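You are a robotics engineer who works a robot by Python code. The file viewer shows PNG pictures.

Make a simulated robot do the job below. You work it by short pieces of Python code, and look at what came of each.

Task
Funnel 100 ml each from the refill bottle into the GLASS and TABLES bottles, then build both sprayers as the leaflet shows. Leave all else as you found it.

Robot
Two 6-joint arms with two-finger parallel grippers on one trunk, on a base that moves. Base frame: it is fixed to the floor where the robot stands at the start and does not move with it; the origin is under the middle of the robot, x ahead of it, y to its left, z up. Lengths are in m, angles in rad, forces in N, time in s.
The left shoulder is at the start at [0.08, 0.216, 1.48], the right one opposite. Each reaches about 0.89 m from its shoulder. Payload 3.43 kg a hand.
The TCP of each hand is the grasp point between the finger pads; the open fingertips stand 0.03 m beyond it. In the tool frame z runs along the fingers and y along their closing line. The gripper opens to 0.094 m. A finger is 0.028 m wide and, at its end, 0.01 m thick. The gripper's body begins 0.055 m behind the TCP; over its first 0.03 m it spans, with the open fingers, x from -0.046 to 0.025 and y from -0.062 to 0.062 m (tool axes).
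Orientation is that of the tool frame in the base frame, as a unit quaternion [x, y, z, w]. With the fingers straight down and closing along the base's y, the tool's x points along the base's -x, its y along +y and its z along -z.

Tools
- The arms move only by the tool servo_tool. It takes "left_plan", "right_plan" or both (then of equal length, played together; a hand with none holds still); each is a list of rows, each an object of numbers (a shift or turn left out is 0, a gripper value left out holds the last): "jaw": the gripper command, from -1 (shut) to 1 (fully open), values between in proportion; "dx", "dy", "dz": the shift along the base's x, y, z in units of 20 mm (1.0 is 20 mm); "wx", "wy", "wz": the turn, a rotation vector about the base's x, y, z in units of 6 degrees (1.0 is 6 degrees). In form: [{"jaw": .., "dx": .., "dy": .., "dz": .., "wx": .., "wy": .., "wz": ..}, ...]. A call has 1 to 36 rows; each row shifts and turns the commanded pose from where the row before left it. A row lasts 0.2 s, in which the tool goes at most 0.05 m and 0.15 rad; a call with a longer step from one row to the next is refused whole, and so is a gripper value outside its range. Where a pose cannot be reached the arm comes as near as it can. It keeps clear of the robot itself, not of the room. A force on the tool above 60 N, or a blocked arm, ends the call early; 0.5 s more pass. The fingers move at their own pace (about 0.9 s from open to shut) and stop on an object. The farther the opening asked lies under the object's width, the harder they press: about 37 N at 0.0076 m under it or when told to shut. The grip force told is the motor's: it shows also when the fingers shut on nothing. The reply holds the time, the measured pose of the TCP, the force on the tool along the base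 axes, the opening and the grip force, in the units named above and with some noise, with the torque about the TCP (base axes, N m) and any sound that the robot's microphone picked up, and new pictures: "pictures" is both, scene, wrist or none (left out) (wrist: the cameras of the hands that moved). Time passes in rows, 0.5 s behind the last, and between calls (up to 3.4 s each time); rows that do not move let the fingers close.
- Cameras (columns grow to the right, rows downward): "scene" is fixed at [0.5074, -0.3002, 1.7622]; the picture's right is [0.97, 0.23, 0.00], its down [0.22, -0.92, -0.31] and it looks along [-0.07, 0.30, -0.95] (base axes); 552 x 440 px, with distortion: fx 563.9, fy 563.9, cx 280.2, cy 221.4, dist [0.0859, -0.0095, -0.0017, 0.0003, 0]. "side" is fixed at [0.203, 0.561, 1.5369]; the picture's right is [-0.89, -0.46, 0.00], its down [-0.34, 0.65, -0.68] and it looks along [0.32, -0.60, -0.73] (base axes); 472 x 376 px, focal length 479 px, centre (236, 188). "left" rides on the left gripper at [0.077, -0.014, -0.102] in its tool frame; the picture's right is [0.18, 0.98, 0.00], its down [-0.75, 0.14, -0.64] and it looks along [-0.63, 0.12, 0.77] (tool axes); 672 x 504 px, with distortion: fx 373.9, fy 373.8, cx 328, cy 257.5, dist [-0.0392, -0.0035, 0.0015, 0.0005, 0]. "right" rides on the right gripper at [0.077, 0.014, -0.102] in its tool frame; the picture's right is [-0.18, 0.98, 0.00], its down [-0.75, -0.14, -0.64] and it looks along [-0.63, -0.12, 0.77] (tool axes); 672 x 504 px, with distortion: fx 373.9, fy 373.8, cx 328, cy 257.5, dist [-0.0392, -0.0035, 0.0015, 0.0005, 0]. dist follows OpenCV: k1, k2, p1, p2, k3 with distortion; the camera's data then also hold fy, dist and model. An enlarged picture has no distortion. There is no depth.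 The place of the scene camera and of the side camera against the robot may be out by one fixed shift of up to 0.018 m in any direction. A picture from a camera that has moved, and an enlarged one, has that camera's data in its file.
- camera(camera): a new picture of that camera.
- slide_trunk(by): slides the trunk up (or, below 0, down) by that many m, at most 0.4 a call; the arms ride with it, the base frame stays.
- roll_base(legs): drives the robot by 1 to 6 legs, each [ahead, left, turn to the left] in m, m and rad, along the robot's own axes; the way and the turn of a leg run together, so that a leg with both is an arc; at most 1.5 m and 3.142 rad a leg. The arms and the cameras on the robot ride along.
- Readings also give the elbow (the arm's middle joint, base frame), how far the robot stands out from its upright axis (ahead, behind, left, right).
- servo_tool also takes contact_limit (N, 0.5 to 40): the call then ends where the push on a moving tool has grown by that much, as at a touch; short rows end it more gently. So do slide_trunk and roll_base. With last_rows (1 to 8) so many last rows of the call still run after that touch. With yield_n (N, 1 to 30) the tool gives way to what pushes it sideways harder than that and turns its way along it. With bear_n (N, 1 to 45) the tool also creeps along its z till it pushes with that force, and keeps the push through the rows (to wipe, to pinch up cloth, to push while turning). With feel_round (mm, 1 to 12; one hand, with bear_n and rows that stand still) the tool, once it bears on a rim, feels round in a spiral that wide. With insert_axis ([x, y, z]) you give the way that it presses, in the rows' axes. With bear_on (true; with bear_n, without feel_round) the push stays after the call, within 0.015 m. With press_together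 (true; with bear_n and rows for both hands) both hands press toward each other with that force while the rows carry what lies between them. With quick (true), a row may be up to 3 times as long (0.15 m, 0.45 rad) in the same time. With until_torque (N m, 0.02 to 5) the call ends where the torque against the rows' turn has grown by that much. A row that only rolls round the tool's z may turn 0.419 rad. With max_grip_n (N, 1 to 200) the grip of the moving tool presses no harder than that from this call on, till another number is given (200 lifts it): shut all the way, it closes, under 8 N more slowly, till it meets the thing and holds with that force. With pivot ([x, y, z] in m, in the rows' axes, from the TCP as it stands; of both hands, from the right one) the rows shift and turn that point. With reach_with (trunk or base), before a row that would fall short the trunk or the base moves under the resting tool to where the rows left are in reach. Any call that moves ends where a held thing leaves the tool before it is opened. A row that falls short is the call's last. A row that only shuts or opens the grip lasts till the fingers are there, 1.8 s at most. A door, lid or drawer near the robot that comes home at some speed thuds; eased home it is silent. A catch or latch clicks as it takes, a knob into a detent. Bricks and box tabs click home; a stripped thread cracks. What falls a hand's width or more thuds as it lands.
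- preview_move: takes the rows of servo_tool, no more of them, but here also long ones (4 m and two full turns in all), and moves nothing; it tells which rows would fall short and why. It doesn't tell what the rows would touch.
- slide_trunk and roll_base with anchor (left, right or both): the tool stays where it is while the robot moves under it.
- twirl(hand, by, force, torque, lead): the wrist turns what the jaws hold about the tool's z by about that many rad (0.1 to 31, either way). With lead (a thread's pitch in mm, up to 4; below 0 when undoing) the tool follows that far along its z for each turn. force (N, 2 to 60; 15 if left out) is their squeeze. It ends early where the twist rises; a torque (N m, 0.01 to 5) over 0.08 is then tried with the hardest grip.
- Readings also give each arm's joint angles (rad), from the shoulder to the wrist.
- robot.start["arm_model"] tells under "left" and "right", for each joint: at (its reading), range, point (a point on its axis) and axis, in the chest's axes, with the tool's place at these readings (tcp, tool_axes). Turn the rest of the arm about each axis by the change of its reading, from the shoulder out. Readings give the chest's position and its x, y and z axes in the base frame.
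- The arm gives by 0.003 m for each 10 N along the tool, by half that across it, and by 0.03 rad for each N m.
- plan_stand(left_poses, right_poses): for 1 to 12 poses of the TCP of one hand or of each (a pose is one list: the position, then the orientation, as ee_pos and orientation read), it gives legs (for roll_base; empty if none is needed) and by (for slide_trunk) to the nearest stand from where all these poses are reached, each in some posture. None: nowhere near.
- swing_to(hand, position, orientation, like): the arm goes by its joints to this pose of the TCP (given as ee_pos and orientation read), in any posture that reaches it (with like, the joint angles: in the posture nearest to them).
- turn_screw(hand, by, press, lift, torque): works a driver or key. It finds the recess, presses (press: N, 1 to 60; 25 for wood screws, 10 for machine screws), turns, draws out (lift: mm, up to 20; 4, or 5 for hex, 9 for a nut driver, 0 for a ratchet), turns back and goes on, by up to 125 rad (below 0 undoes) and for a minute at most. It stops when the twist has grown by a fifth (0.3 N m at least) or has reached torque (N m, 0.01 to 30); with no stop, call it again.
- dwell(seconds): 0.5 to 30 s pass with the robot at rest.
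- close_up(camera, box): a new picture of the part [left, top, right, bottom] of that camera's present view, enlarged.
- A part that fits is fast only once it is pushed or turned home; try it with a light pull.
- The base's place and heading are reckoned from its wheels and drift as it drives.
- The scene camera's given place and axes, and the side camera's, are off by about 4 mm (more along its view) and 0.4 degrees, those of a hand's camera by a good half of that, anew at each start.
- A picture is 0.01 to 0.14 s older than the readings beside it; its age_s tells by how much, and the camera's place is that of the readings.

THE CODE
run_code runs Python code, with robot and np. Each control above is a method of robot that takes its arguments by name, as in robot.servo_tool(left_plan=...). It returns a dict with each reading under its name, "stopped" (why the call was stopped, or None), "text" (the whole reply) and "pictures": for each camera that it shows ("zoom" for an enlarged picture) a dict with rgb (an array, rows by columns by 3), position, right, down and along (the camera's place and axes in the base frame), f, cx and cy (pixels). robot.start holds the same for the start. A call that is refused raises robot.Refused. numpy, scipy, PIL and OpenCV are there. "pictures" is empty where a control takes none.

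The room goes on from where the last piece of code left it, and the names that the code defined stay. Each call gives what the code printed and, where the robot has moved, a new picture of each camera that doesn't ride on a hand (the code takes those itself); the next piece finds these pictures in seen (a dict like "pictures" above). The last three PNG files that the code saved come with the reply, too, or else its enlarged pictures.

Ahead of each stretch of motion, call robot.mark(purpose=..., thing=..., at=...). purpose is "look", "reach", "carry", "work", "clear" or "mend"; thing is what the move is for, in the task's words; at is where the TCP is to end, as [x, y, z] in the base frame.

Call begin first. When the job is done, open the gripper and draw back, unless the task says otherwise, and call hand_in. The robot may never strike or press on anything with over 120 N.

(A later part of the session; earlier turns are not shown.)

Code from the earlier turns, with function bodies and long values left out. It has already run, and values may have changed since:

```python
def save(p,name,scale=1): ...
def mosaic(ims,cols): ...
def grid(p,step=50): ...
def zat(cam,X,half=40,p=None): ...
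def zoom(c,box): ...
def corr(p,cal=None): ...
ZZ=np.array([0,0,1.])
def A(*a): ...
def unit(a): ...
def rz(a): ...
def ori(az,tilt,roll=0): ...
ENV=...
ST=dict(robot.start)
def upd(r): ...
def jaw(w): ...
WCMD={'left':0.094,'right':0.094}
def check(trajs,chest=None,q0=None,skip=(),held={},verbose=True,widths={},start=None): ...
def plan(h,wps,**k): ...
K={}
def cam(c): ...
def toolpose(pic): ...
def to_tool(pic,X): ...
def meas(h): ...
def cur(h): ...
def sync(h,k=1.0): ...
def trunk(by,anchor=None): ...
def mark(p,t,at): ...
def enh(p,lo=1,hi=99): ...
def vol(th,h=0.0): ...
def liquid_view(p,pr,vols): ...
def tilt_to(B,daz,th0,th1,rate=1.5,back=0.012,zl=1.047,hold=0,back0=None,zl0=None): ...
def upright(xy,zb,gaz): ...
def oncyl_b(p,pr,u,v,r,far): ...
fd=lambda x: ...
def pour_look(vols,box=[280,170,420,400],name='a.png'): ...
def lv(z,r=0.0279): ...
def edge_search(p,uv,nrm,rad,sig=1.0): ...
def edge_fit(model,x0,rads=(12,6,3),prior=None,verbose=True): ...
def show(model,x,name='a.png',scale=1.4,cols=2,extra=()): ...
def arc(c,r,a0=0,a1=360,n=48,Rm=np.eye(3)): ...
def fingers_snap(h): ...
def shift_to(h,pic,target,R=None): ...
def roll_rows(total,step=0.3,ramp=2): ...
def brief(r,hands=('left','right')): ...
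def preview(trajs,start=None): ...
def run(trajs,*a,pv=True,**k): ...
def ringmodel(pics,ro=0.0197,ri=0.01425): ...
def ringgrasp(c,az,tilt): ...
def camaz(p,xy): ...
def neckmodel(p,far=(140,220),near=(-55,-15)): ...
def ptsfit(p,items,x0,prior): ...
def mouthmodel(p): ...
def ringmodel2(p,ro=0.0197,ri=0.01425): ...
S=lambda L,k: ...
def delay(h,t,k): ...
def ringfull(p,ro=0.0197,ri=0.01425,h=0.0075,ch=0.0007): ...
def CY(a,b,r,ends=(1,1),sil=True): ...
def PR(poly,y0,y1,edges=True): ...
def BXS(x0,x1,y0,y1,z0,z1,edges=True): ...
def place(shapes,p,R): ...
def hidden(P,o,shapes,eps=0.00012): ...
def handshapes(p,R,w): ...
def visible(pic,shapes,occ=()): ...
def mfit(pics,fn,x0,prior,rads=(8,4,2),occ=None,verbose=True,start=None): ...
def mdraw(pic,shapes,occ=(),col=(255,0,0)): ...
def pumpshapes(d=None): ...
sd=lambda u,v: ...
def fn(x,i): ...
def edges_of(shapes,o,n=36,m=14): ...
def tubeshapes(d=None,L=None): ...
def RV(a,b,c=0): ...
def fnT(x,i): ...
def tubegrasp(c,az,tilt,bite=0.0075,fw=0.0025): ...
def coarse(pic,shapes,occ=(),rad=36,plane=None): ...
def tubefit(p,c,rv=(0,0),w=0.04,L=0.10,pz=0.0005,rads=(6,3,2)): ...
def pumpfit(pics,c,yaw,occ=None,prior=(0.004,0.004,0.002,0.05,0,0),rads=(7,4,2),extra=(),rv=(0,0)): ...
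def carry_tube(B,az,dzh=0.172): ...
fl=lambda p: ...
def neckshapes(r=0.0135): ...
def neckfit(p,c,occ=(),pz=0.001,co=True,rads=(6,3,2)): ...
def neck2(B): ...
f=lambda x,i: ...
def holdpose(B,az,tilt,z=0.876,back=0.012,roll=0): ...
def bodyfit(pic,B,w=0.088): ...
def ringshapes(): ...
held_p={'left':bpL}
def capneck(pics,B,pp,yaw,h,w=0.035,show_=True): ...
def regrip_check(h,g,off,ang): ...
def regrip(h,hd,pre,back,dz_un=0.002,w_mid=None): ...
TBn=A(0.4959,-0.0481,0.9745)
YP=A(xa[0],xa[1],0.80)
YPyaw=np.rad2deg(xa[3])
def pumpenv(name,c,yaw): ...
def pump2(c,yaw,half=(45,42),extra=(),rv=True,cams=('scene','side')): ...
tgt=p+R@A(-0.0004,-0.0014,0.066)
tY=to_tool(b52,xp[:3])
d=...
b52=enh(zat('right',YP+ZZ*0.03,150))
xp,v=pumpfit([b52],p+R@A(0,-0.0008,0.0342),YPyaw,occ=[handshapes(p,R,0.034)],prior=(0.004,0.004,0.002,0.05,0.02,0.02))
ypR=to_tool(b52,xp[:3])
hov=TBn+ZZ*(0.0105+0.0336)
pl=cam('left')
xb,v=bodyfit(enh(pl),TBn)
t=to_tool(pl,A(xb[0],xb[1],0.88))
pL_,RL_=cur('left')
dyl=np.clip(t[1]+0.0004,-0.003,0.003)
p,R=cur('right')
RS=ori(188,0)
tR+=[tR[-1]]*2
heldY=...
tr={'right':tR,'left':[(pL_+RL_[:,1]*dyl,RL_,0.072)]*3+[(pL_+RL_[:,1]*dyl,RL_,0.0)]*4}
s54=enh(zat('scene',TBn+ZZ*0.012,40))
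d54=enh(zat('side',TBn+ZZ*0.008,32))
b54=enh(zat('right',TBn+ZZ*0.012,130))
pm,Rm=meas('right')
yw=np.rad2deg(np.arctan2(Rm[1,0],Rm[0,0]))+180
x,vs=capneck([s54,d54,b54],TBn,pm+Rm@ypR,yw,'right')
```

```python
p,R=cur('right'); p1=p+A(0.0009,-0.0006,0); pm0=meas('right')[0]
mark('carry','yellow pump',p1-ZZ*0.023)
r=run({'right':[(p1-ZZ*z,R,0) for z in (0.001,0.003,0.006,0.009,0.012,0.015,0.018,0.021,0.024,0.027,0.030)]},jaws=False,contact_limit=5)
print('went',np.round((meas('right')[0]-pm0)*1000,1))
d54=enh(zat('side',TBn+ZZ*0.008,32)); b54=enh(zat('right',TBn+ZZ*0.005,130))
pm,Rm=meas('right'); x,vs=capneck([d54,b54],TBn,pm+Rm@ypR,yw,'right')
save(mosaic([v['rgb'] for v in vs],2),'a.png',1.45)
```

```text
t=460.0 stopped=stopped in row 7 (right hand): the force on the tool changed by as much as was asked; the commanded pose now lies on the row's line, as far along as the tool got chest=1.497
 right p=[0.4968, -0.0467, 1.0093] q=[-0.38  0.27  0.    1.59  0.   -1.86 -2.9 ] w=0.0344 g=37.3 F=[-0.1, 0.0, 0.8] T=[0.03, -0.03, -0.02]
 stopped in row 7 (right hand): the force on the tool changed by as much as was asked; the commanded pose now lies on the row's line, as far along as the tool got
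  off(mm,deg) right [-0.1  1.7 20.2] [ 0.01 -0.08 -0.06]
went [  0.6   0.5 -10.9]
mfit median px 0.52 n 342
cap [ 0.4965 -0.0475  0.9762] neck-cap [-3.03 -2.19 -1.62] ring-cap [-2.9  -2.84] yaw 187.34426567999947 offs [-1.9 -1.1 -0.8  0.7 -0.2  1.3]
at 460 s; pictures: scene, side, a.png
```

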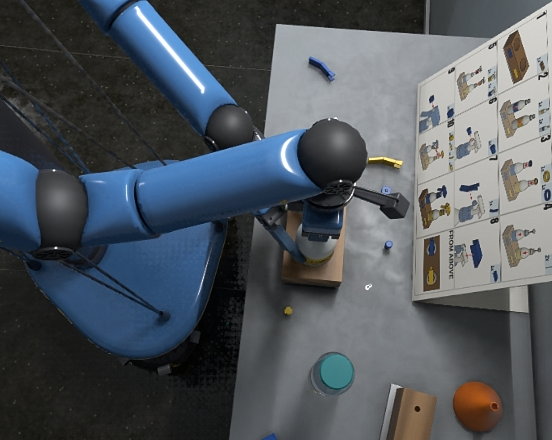

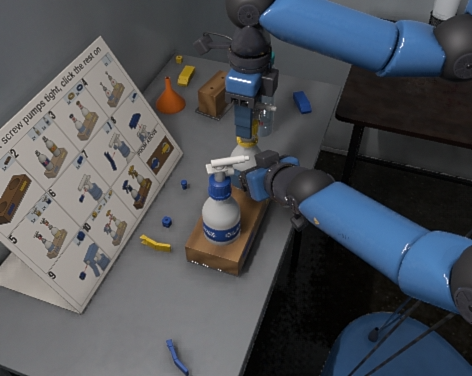

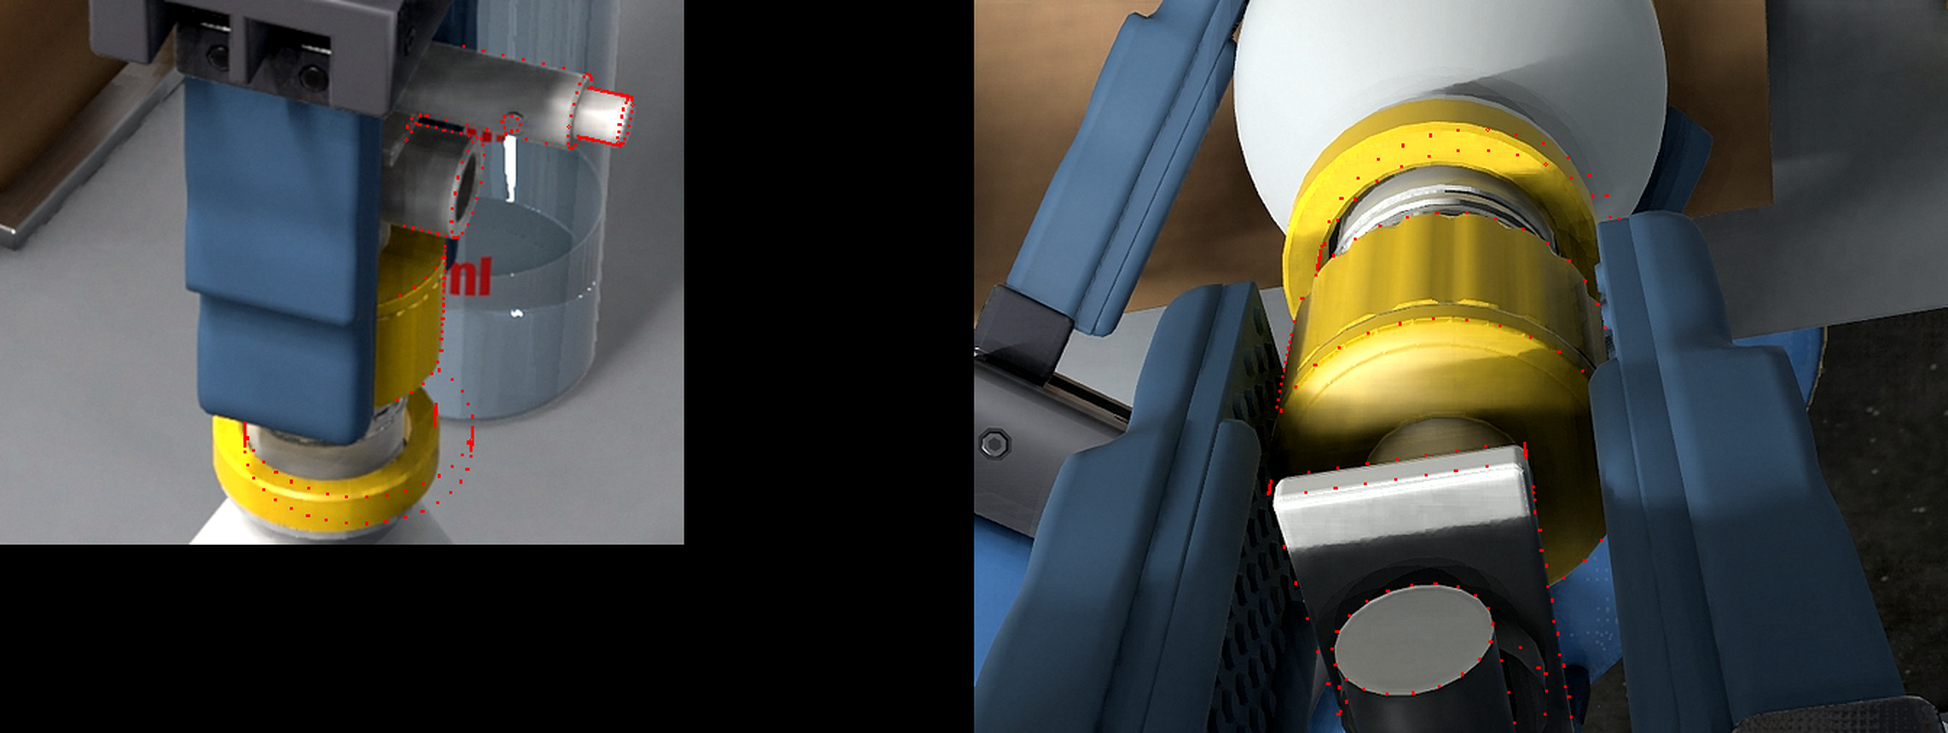

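```python
def bottleshapes(ring=True):
    S_=[CY((0,0,-0.016),(0,0,-0.0115),0.0133,ends=(0,0))]
    if ring: S_+=place(ringshapes(),A(0,0,-0.0235),np.eye(3))
    return S_
def shiftfit(pic,shapes,occ=(),rad=30,rads=(5,3,2)):
    d0=coarse(pic,shapes,occ,rad=rad); f=lambda x,i:place(shapes,x,np.eye(3))
    o=corr(pic)['position']; c=edges_of(shapes,o)[0].mean(0); dr=unit(c-o); e1=unit(np.cross(dr,ZZ if abs(dr[2])<0.95 else A(1,0,0))); e2=np.cross(dr,e1)
    g=lambda x,i:place(shapes,d0+x[0]*e1+x[1]*e2,np.eye(3))
    x=mfit([pic],g,[0,0],[0.003,0.003],rads=rads,occ=[occ],verbose=False)
    return d0+x[0]*e1+x[1]*e2,dr
def solve_rel(obs,prior=(1,1,1),w=None):
    "obs: list of (difference, ray); least squares for the 3D difference"
    H=np.diag((0.0002/np.array(prior,float))**2); g=np.zeros(3)
    for k,(d,r) in enumerate(obs):
        M=(np.eye(3)-np.outer(r,r))*(w[k] if w else 1); H+=M; g+=M@d
    x=np.linalg.solve(H,g); return x,[np.round(1000*np.linalg.norm(np.cross(d-x,r)),2) for d,r in obs]
def relfit(pics,SA,SB,occ,prior=(1,1,1),w=None):
    "correction to (place of B - place of A) from each picture's own two fits"
    obs=[];vs=[]
    for p,oc in zip(pics,occ):
        da,ra=shiftfit(p,SA,list(oc)+SB); A2=place(SA,da,np.eye(3)); oc2=place(oc,da*(p['cam'] in('scene','side')),np.eye(3))
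        db,rb=shiftfit(p,place(SB,da,np.eye(3)),oc2+A2); B2=place(SB,da+db,np.eye(3)); obs.append((db,rb))
        vs.append(mdraw(mdraw(p,A2,oc2+B2),B2,oc2+A2,col=(0,255,0)))
    x,res=solve_rel(obs,prior,w); print('rel correction mm',np.round(x*1000,2),'residuals',res); return x,vs
pm,Rm=meas('right'); cp=pm+Rm@ypR
SA=place(pumpshapes(),cp,rz(yw)); SB=place(bottleshapes(),cp-ZZ*0.001,np.eye(3))
x,vs=relfit([d54,b54],SA,SB,[handshapes(pm,Rm,0.034),handshapes(*toolpose(b54),0.034)])
save(mosaic([grid(v) for v in vs],2),'a.png',1.45); save(vs[1],'b.png',2)
```

```text
rel correction mm [ 1.32  0.92 -0.09] residuals [np.float64(0.08), np.float64(0.08)]
at 460 s; pictures: a.png, b.png
```

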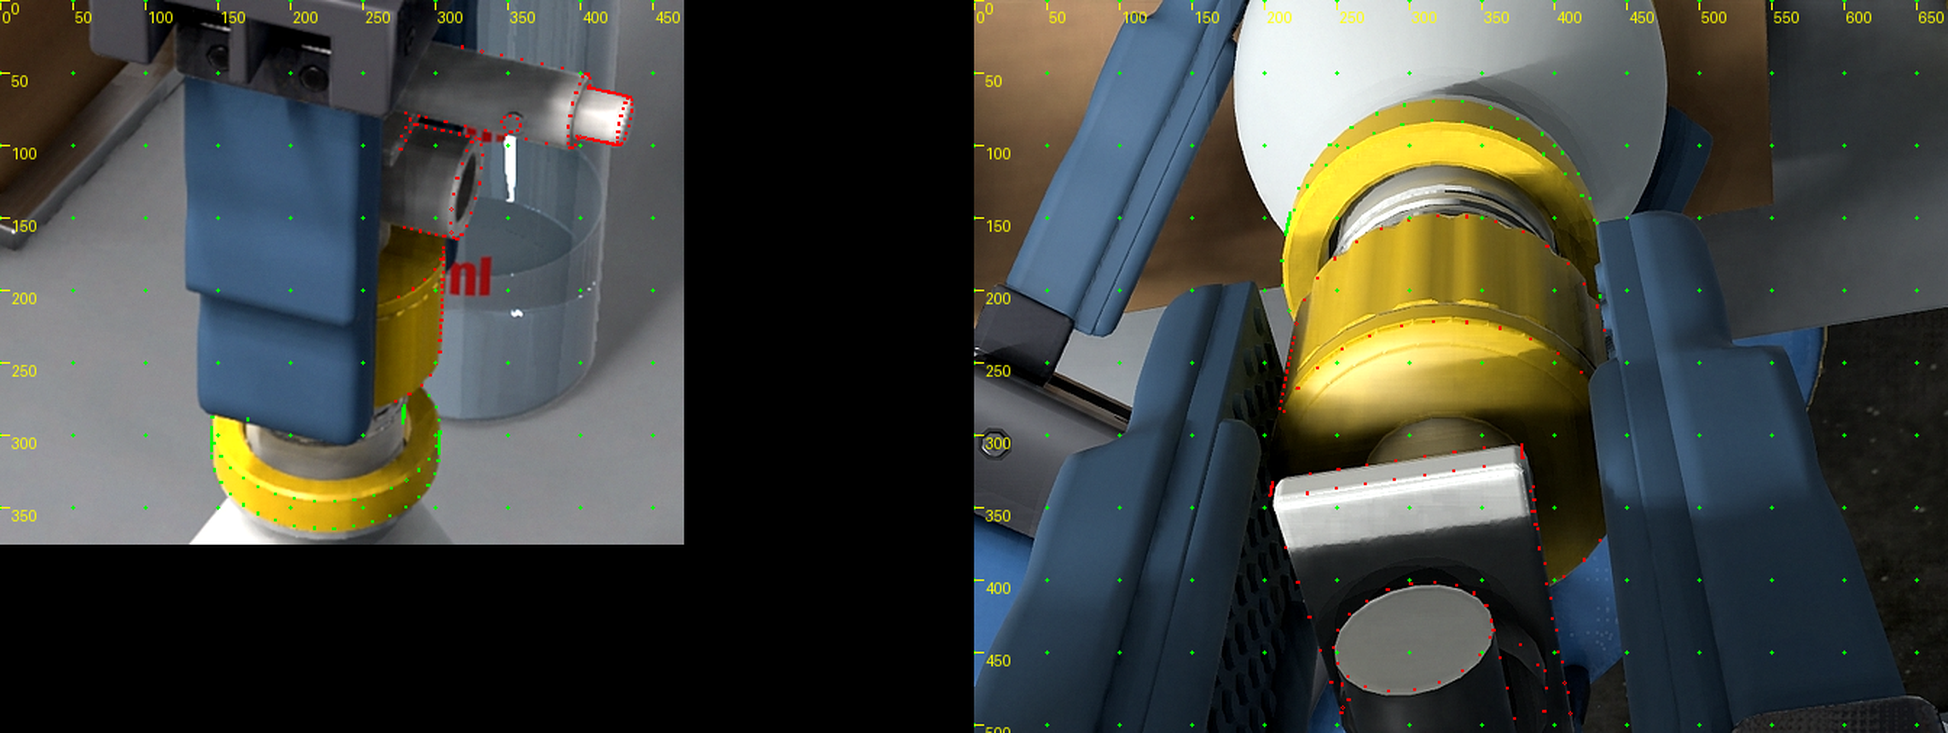

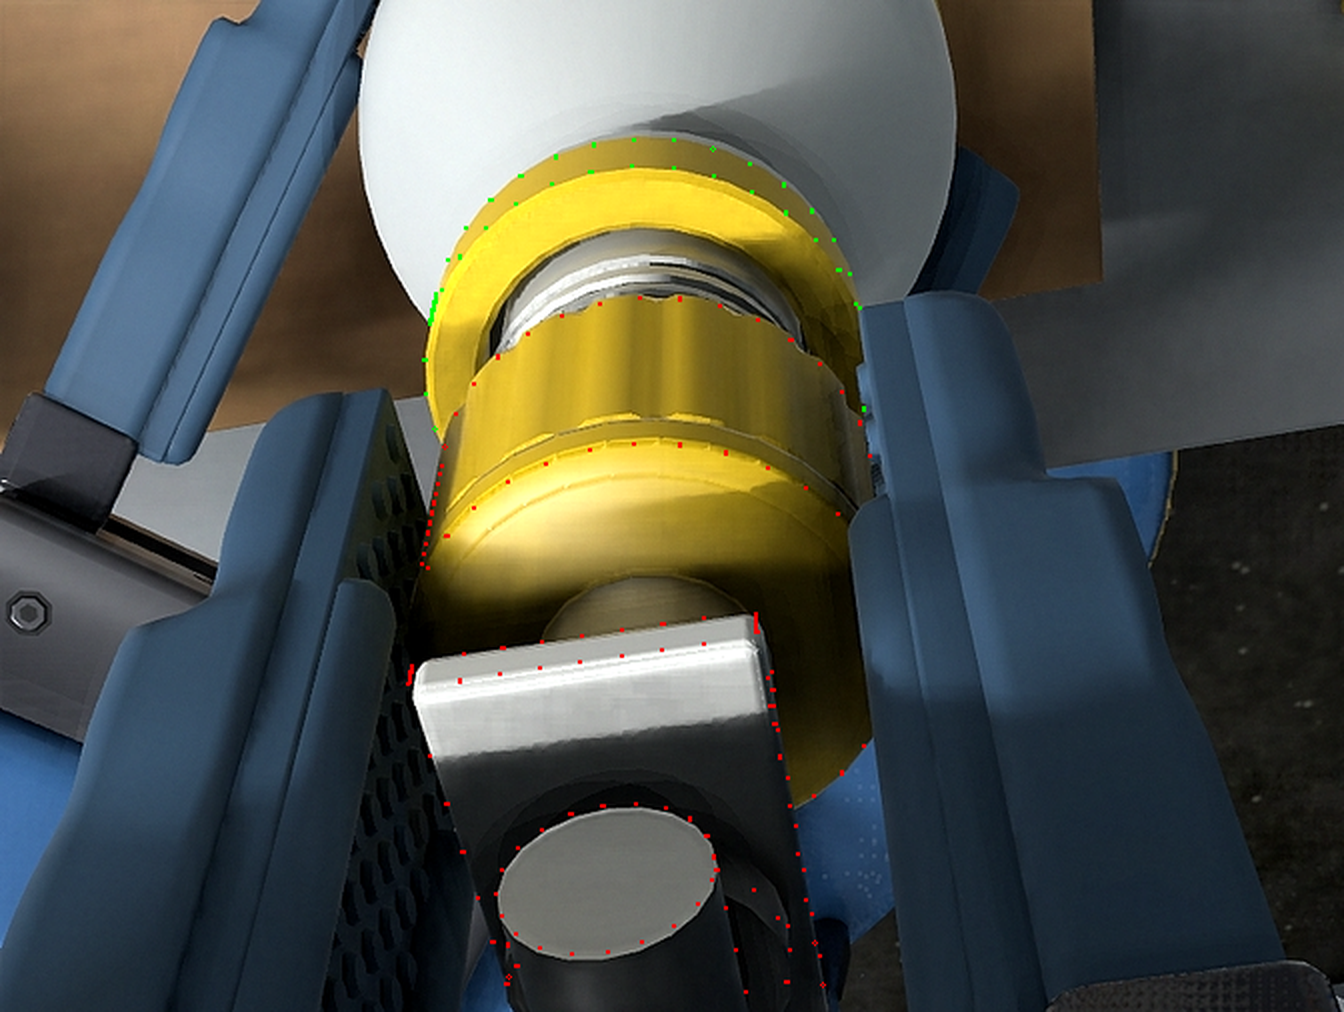

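```python
p,R=cur('right'); p1=p+A(0.0013,0.0005,0); pm0=meas('right')[0]
r=run({'right':[(p1-ZZ*z,R,0) for z in (-0.0003,0.0,0.001,0.003,0.005,0.008,0.011,0.014,0.017,0.02)]},jaws=False,contact_limit=5)
print('went',np.round((meas('right')[0]-pm0)*1000,1))
d54=enh(zat('side',TBn+ZZ*0.008,32)); b54=enh(zat('right',TBn+ZZ*0.005,130))
pm,Rm=meas('right'); cp=pm+Rm@ypR
SA=place(pumpshapes(),cp,rz(yw)); SB=place(bottleshapes(),A(cp[0],cp[1],0.9745),np.eye(3))
x,vs=relfit([d54,b54],SA,SB,[handshapes(pm,Rm,0.034),handshapes(*toolpose(b54),0.034)]); print('cap under mouth',0.9745+x[2]-cp[2])
save(mosaic([grid(v) for v in vs],2),'a.png',1.45)
```

```text
t=462.4 stopped=stopped in row 9 (right hand): the force on the tool changed by as much as was asked; the commanded pose now lies on the row's line, as far along as the tool got chest=1.497
 right p=[0.4983, -0.0481, 0.9964] q=[-0.38  0.27  0.    1.55  0.   -1.82 -2.9 ] w=0.0344 g=36.3 F=[-0.7, -0.1, 0.9] T=[-0.02, 0.03, 0.0]
 stopped in row 9 (right hand): the force on the tool changed by as much as was asked; the commanded pose now lies on the row's line, as far along as the tool got
  off(mm,deg) right [ 0.1 -0.2  7.1] [0.23 0.05 0.05]
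went [  1.5  -1.4 -12.9]
rel correction mm [-0.3   0.52 -0.55] residuals [np.float64(0.31), np.float64(0.31)]
cap under mouth 0.011172176379391607
at 463 s; pictures: scene, side, a.png
```

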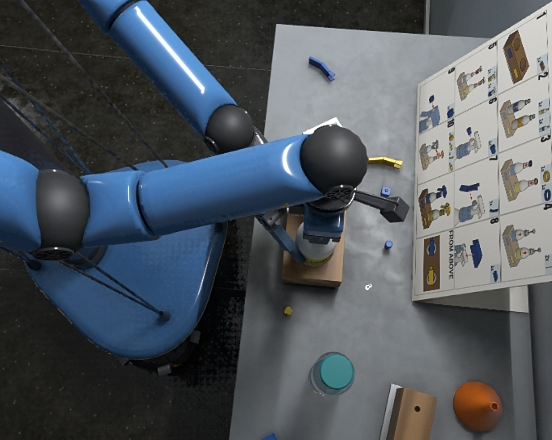

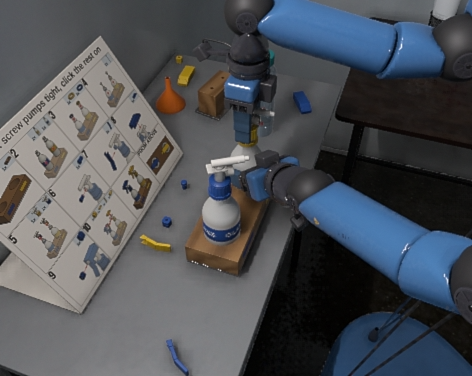

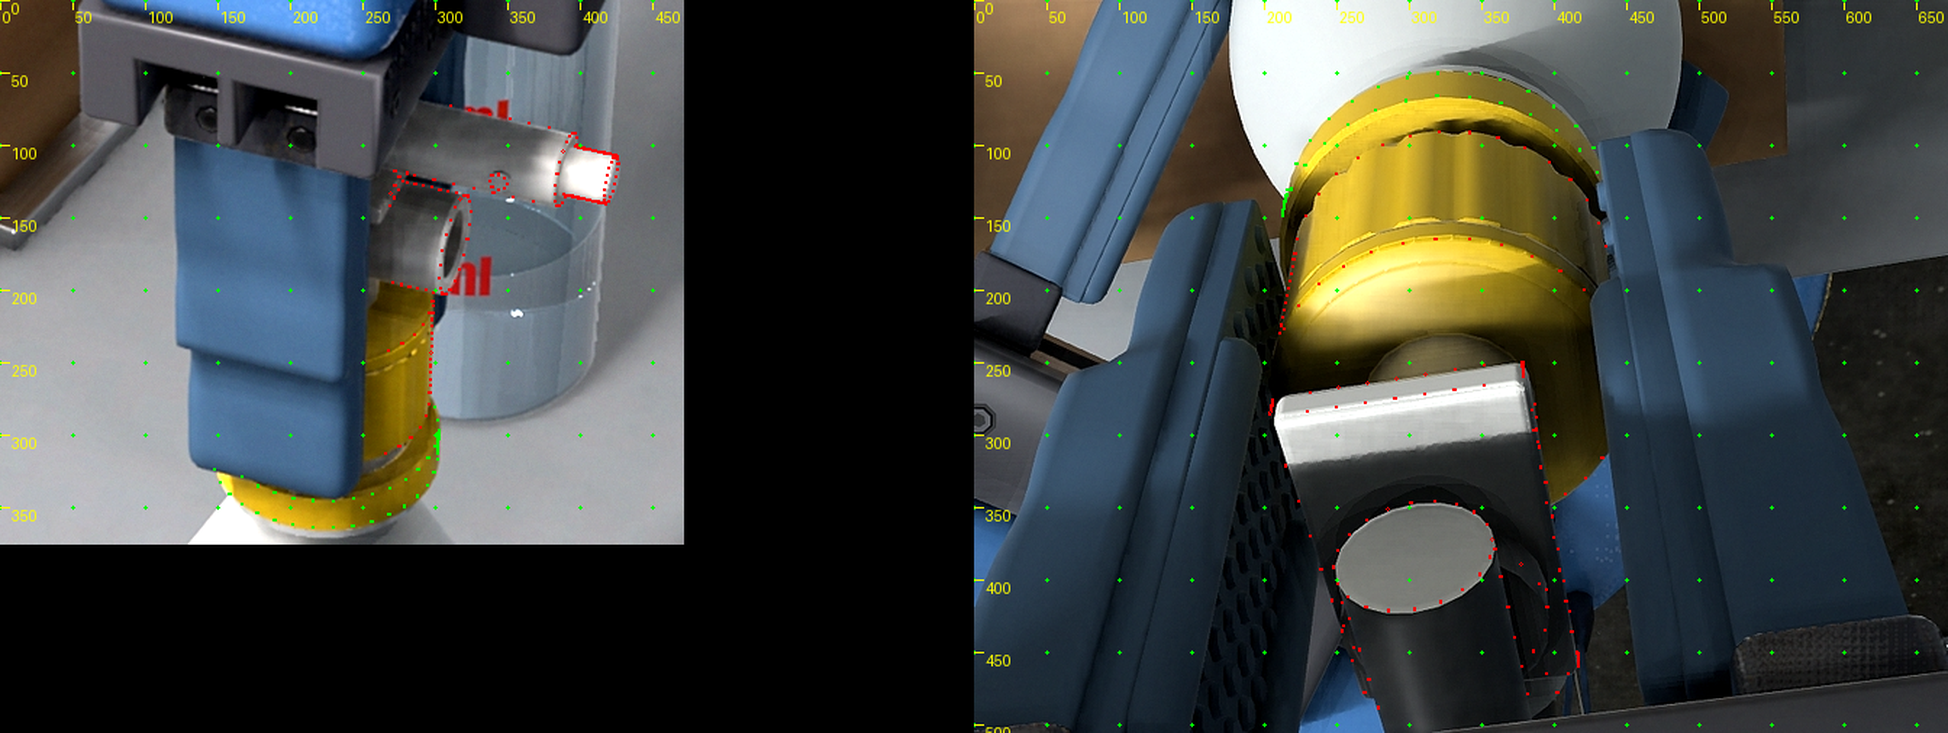

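```python
pm0=meas('right')[0]; mark('work','yellow pump',pm0-ZZ*0.004)
r=upd(robot.servo_tool(right_plan=roll_rows(-5.80,0.28),bear_n=6,until_torque=0.3)); brief(r); sync('right')
print('went',np.round((meas('right')[0]-pm0)*1000,1)); pm,Rm=meas('right'); yw=np.rad2deg(np.arctan2(Rm[1,0],Rm[0,0]))+180; print('yaw',yw)
d55=enh(zat('side',TBn+ZZ*0.008,32)); b55=enh(zat('right',TBn+ZZ*0.005,130)); cp=pm+Rm@ypR
SA=place(pumpshapes(),cp,rz(yw)); SB=place(bottleshapes(),A(cp[0],cp[1],0.9745),np.eye(3))
x,vs=relfit([d55,b55],SA,SB,[handshapes(pm,Rm,0.034),handshapes(*toolpose(b55),0.034)]); print('cap under mouth',0.9745+x[2]-cp[2])
save(mosaic([grid(v) for v in vs],2),'a.png',1.45)
hd=rz(yw)@A(1,0,0)
regrip_check('right','left',hd*0.014+ZZ*0.02,np.pi); regrip_check('right','left',hd*0.014+ZZ*0.03,np.pi); regrip_check('right','left',ZZ*0.0,0.001)
```

```text
t=468.1 stopped=None chest=1.498
 left p=[0.4813, -0.0375, 0.8914] q=[-0.55 -0.08  0.    1.31  0.1  -0.19 -0.11] w=0.0650 g=36.8 F=[2.4, -1.4, -0.2] T=[0.04, 0.03, -0.03]
 right p=[0.4984, -0.0478, 0.9926] q=[-0.38  0.28  0.    1.54  0.01 -1.81  2.9 ] w=0.0344 g=37.3 F=[-0.7, 1.1, 5.3] T=[-0.03, 0.08, 0.08]
went [ 0.1  0.3 -3.8]
yaw 215.74685335399718
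rel correction mm [-0.61  0.18 -1.45] residuals [np.float64(0.01), np.float64(0.01)]
cap under mouth 0.014064338885325545
(0.011, 'rightfinger', 'leftmotor') (0.0222, 'Tneck', 'finger') 0.0 [-0.38  0.25  0.    1.64 -0.01 -1.88 -0.25]
(0.0196, 'rightfinger', 'leftmotor') (0.0257, 'Tneck', 'finger') 0.0 [-0.38  0.25  0.    1.66 -0.01 -1.91 -0.25]
(-0.0033, 'rightfinger', 'leftmotor') (0.0273, 'Tfl', 'finger') 0.0 [-0.38  0.28  0.    1.53  0.01 -1.81  2.9 ]
at 469 s; pictures: scene, side, a.png
```

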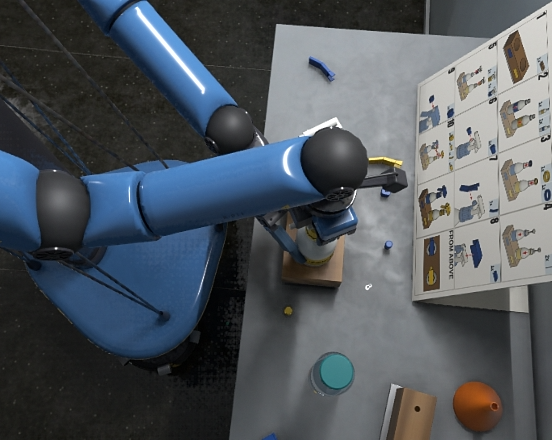

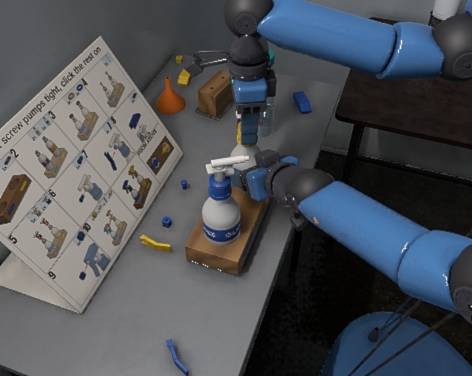

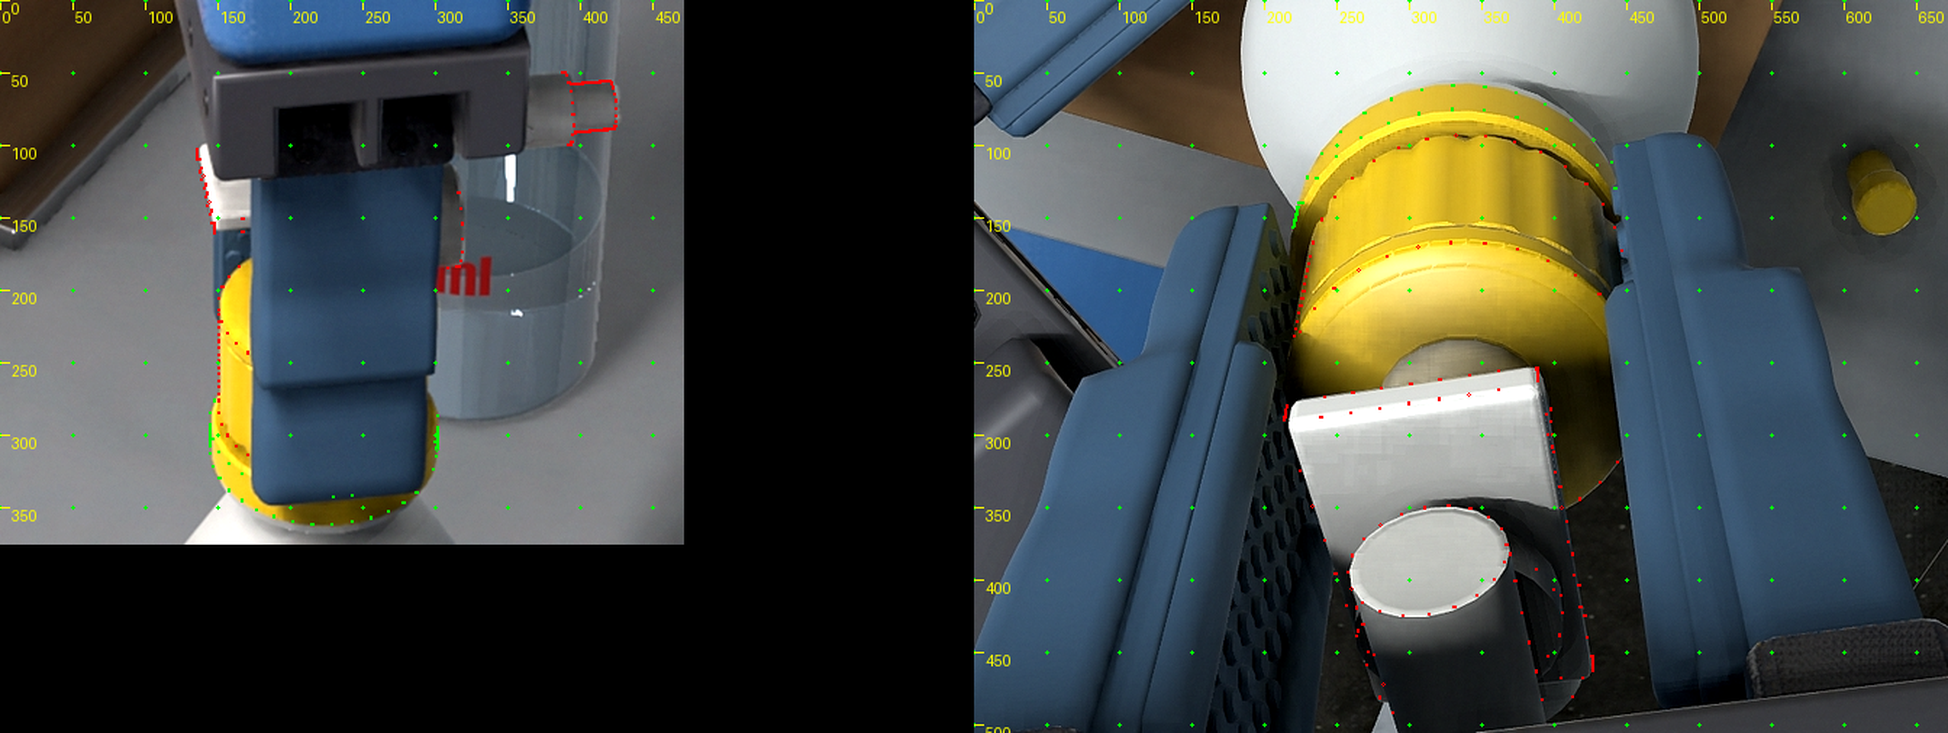

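```python
s=hd*0.014/0.02; up=0.028/0.02
rows=[{'jaw':jaw(0.056),'dz':0.1},{},{}]
rows+=[{'dx':s[0]*0.3,'dy':s[1]*0.3,'dz':up*0.4},{'dx':s[0]*0.4,'dy':s[1]*0.4,'dz':up*0.4,'jaw':1.0},{'dx':s[0]*0.3,'dy':s[1]*0.3,'dz':up*0.2},{}]
rows+=roll_rows(np.pi+0.2,0.4)
rows+=[{'jaw':jaw(0.052),'dx':-s[0]*0.5,'dy':-s[1]*0.5},{'dx':-s[0]*0.5,'dy':-s[1]*0.5},{'dz':-up*0.15},{'dz':-up*0.4},{'dz':-up*0.35},{'dz':-up*0.1},{}]
print(len(rows),robot.preview_move(right_plan=rows)['text'])
r=upd(robot.servo_tool(right_plan=rows)); brief(r); sync('right'); WCMD['right']=0.052
b56=enh(zat('right',TBn+ZZ*0.015,170)); p,R=toolpose(b56)
xp,v=pumpfit([b56],p+R@ypR,yw,occ=[handshapes(p,R,0.052)]); tY=to_tool(b56,xp[:3]); print(np.round(xp[:3],4),np.rad2deg(xp[3]),np.round(tY,4),np.rad2deg(np.arctan2(R[1,0],R[0,0])))
save(v[0],'a.png',1.3)
```

```text
24 every row is in reach
t=477.2 stopped=None chest=1.496
 left p=[0.4808, -0.037, 0.8912] q=[-0.55 -0.08  0.    1.31  0.1  -0.19 -0.11] w=0.0650 g=36.9 F=[0.2, 0.3, 0.5] T=[-0.05, -0.07, 0.01]
 right p=[0.4988, -0.048, 0.9927] q=[-0.38  0.28  0.    1.54 -0.   -1.82 -0.45] w=0.0520 g=0.1 F=[0.3, -0.2, -0.2] T=[0.01, 0.04, 0.04]
mfit median px 0.69 n 222
[ 0.4973 -0.0495  0.9628] 215.14108894234454 [0.002  0.0008 0.0336] -132.76897143481528
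at 478 s; pictures: scene, side, a.png
```

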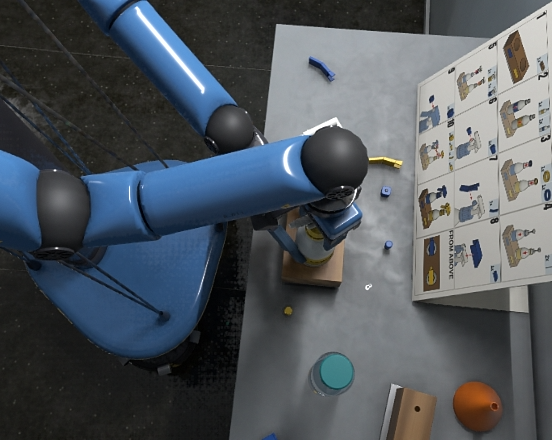

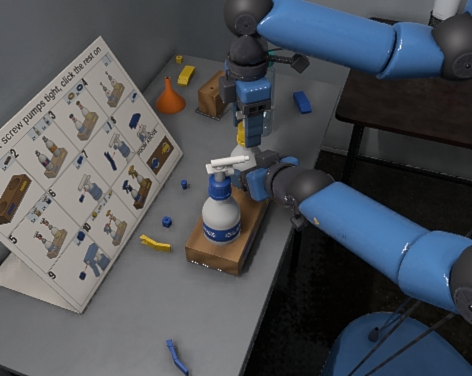

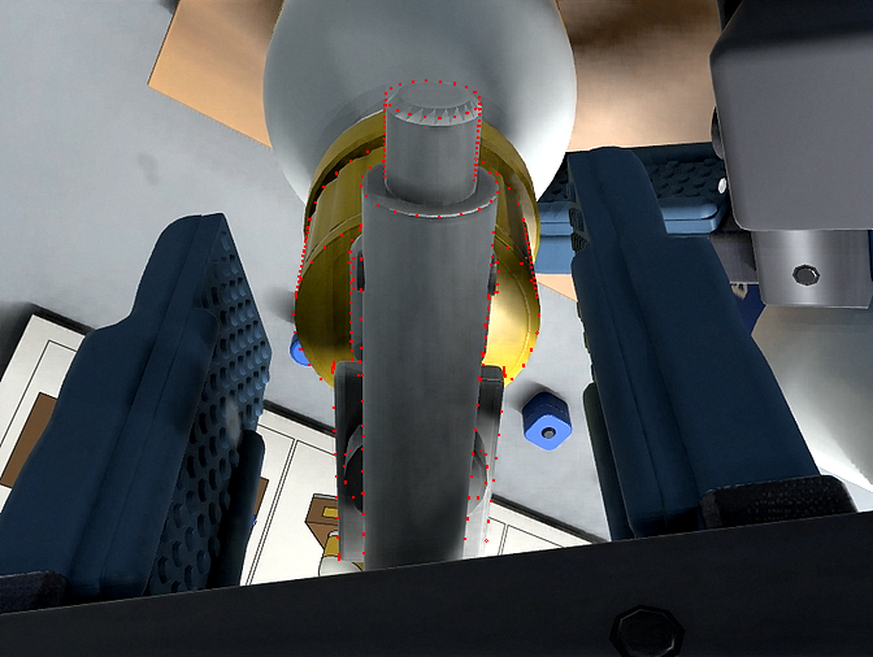

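```python
p,R=cur('right'); d=R@A(0.0018,0.0014,0)
r=run({'right':[(p+d,R,0.046)]+[(p+d,R,0.0)]*5},free=False)
pm0=meas('right')[0]; q0=ST['right_joint angles'][6]; la=cam('left')
r=upd(robot.servo_tool(right_plan=roll_rows(-3.36,0.18),bear_n=5,until_torque=0.35)); brief(r); sync('right'); sync('left',0.5)
print('went',np.round((meas('right')[0]-pm0)*1000,1),'rolled',ST['right_joint angles'][6]-q0)
lb=cam('left'); b57=enh(zat('right',TBn+ZZ*0.015,170)); d57=enh(zat('side',TBn+ZZ*0.008,32))
save(mosaic([la['rgb'],lb['rgb'],b57['rgb'],d57['rgb']],2),'a.png',1.2)
```

```text
t=483.0 stopped=None chest=1.496
 right p=[0.4971, -0.0486, 0.9937] q=[-0.38  0.27  0.    1.55  0.   -1.82 -0.45] w=0.0339 g=37.3 F=[-0.5, 0.1, 1.4] mean=[-0.75, 0.35, 1.31] T=[0.04, 0.0, 0.01]
  off(mm,deg) right [ 0.5 -0.2  1. ] [ 0.1   0.05 -0.  ]
t=486.4 stopped=stopped in row 13 (right hand): the torque grew by the amount asked; the commanded pose is now the measured one chest=1.496
 left p=[0.4813, -0.0375, 0.8913] q=[-0.55 -0.08  0.    1.31  0.11 -0.19 -0.13] w=0.0650 g=36.8 F=[-0.9, -2.0, 2.7] T=[0.09, -0.1, 0.17]
 right p=[0.4973, -0.0477, 0.9928] q=[-0.38  0.27  0.    1.54  0.   -1.82  1.54] w=0.0339 g=37.4 F=[0.9, 2.4, 0.8] T=[0.03, -0.09, -0.16]
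 stopped in row 13 (right hand): the torque grew by the amount asked; the commanded pose is now the measured one
went [ 0.2  0.9 -0.9] rolled 1.992
at 487 s; pictures: scene, side, a.png
```

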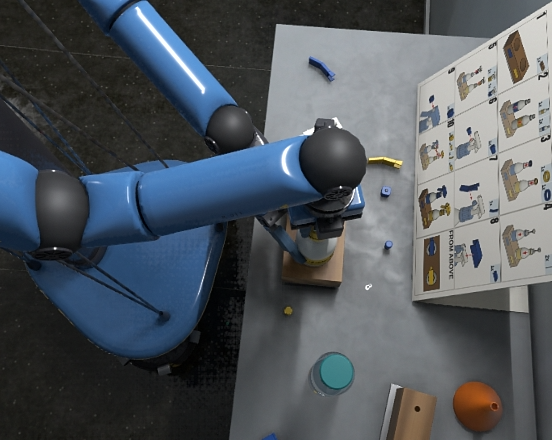

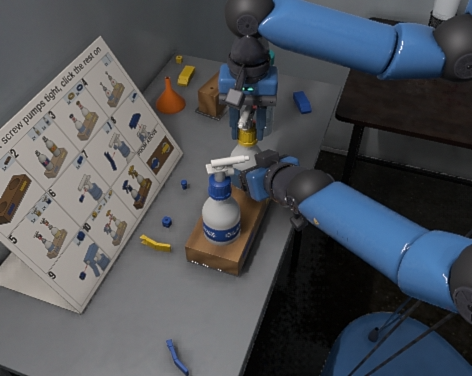

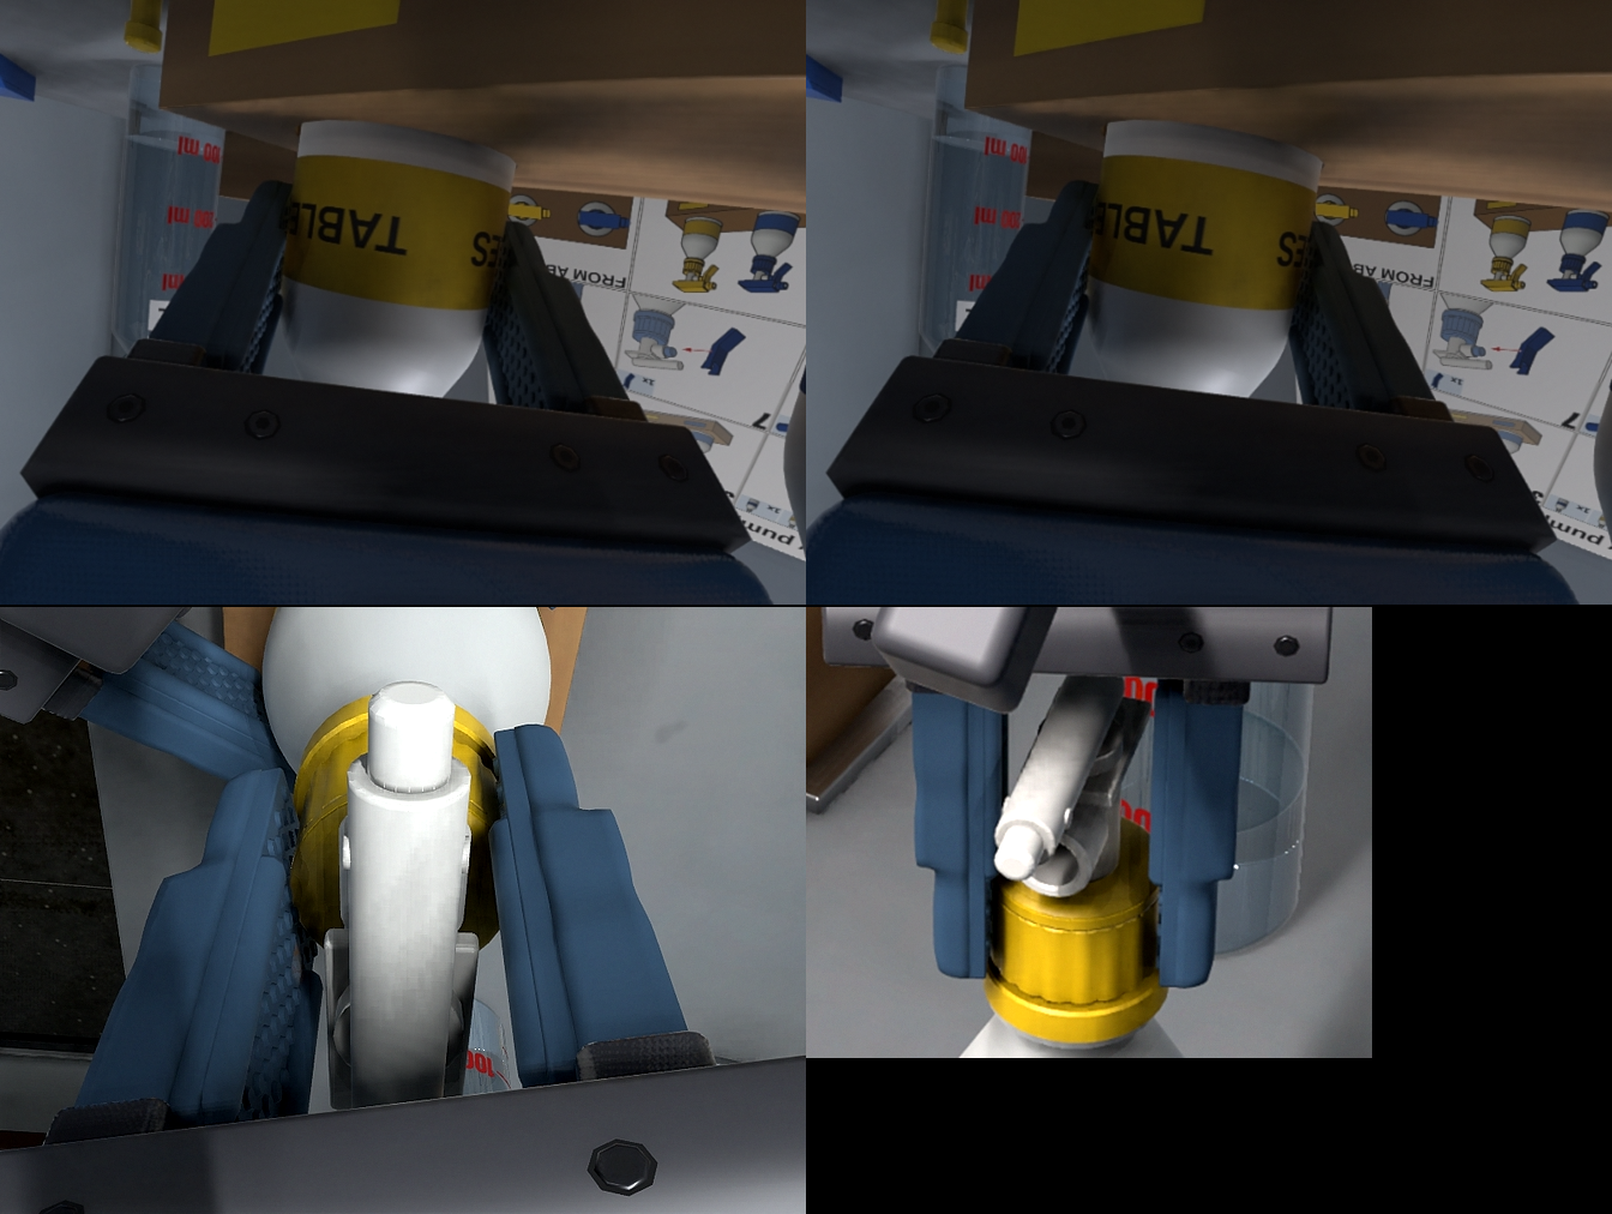

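```python
q0=ST['right_joint angles'][6]
r=upd(robot.servo_tool(right_plan=[{'wz':-0.5}]*12,until_torque=0.5)); brief(r); sync('right'); sync('left',0.5)
print('rolled',ST['right_joint angles'][6]-q0)
lb2=cam('left'); b58=enh(zat('right',TBn+ZZ*0.015,170)); p,R=toolpose(b58)
xp,v=pumpfit([b58],p+R@ypR,101,occ=[handshapes(p,R,0.034)]); print(np.round(xp[:3],4),np.rad2deg(xp[3]),np.round(to_tool(b58,xp[:3]),4),np.rad2deg(np.arctan2(R[1,0],R[0,0])))
save(mosaic([lb['rgb'],lb2['rgb'],b57['rgb'],v[0]['rgb']],2),'a.png',1.2)
```

```text
t=491.6 stopped=stopped in row 3 (right hand): the torque grew by the amount asked; the commanded pose is now the measured one chest=1.496
 left p=[0.4812, -0.0385, 0.8913] q=[-0.55 -0.08  0.    1.31  0.16 -0.19 -0.18] w=0.0650 g=36.5 F=[-0.2, -0.7, 0.7] T=[0.32, -0.1, 0.23]
 right p=[0.496, -0.0482, 0.9938] q=[-0.38  0.27  0.    1.54  0.01 -1.82  1.61] w=0.0339 g=37.3 F=[0.8, 3.6, -0.5] T=[0.14, -0.14, -0.19]
 stopped in row 3 (right hand): the torque grew by the amount asked; the commanded pose is now the measured one
rolled 0.06600000000000006
mfit median px 0.68 n 163
[ 0.5009 -0.0483  0.9614] 101.80448661468313 [-0.0008  0.0027  0.0322] 109.61943032741975
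at 492 s; pictures: scene, side, a.png
```

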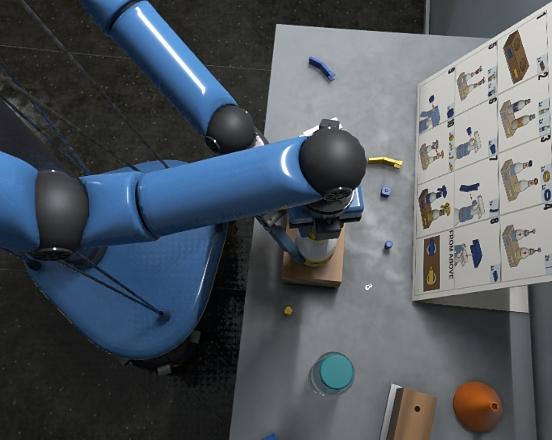

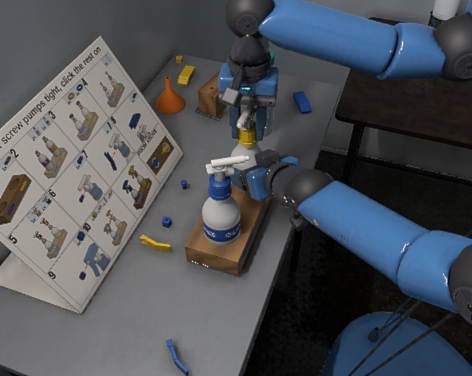

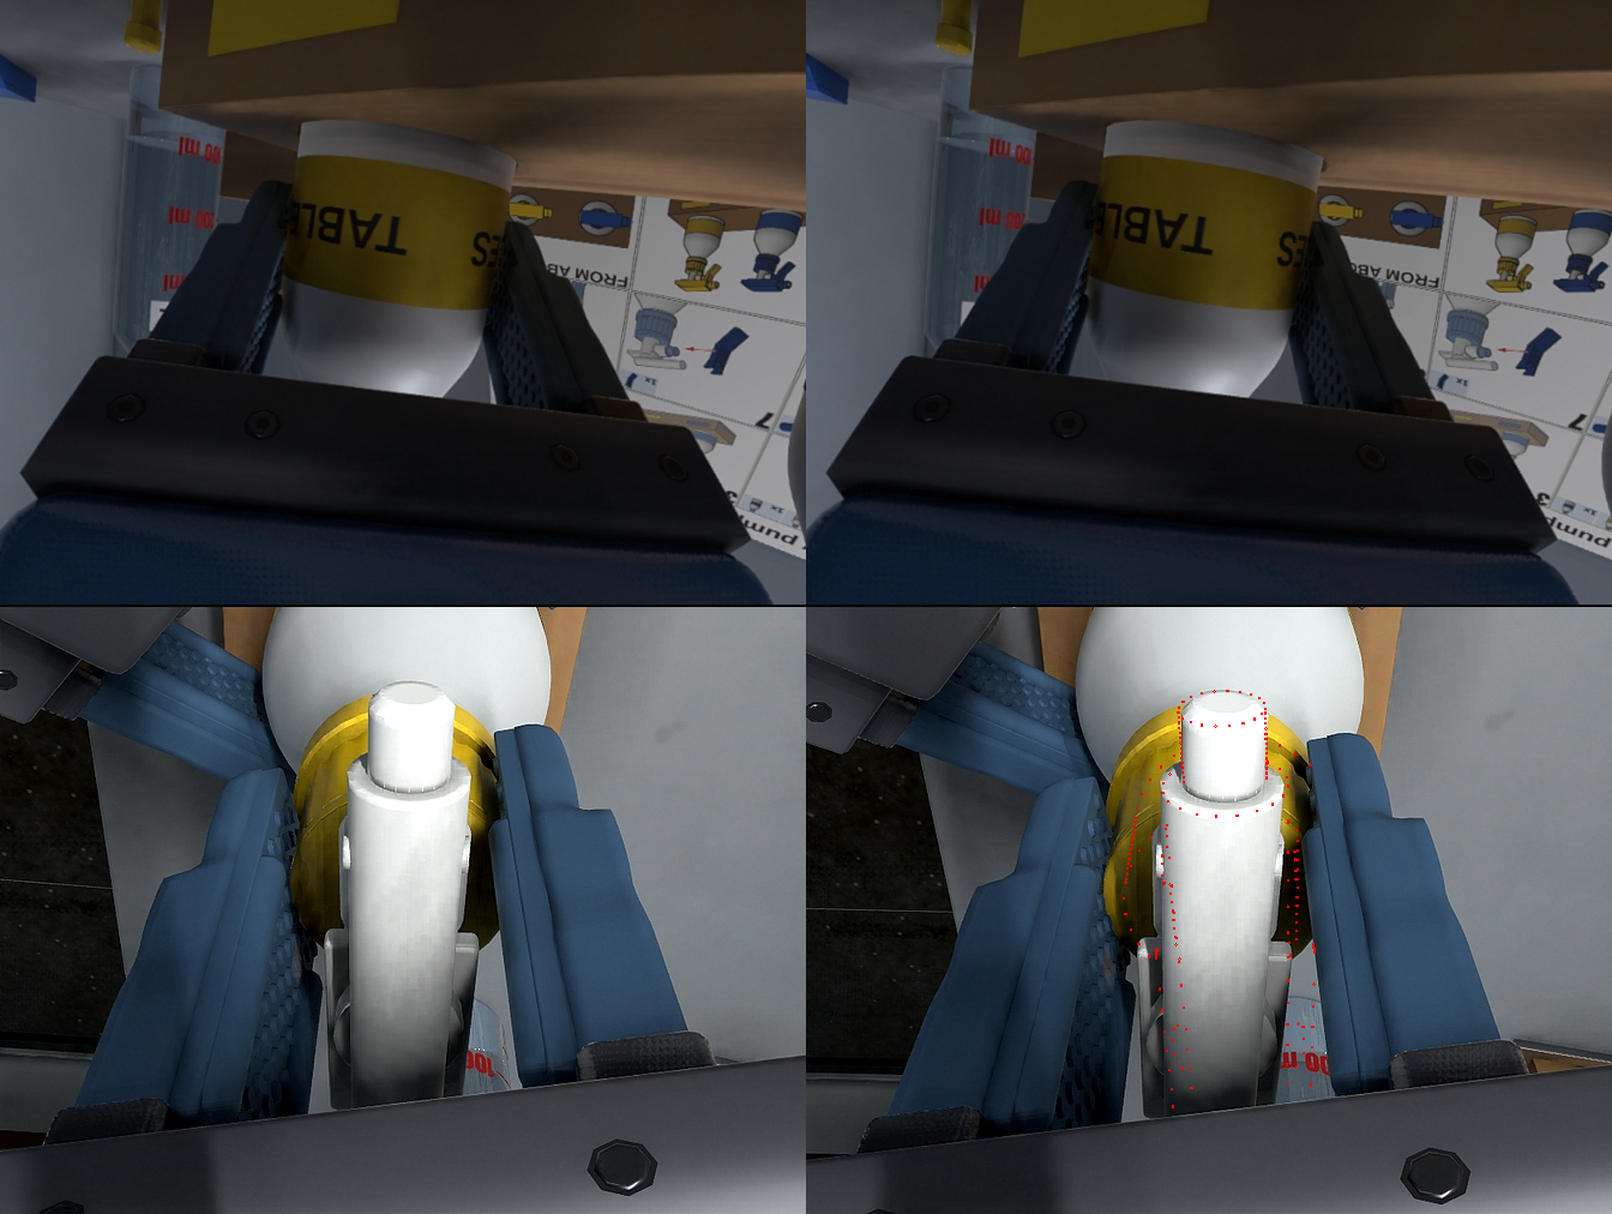

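```python
dp=enh(zat('side',A(0.6207,-0.005,0.809),20)); sp=enh(zat('scene',A(0.6207,-0.005,0.809),24))
PI=[enh(K['r35_pist']),enh(K['r50_pist']),enh(K['l26_piston']),dp,sp,enh(K['l53_ypist'])]
save(mosaic([grid(p) for p in PI],3),'a.png',0.98)
```

```text
at 496 s; pictures: a.png
```

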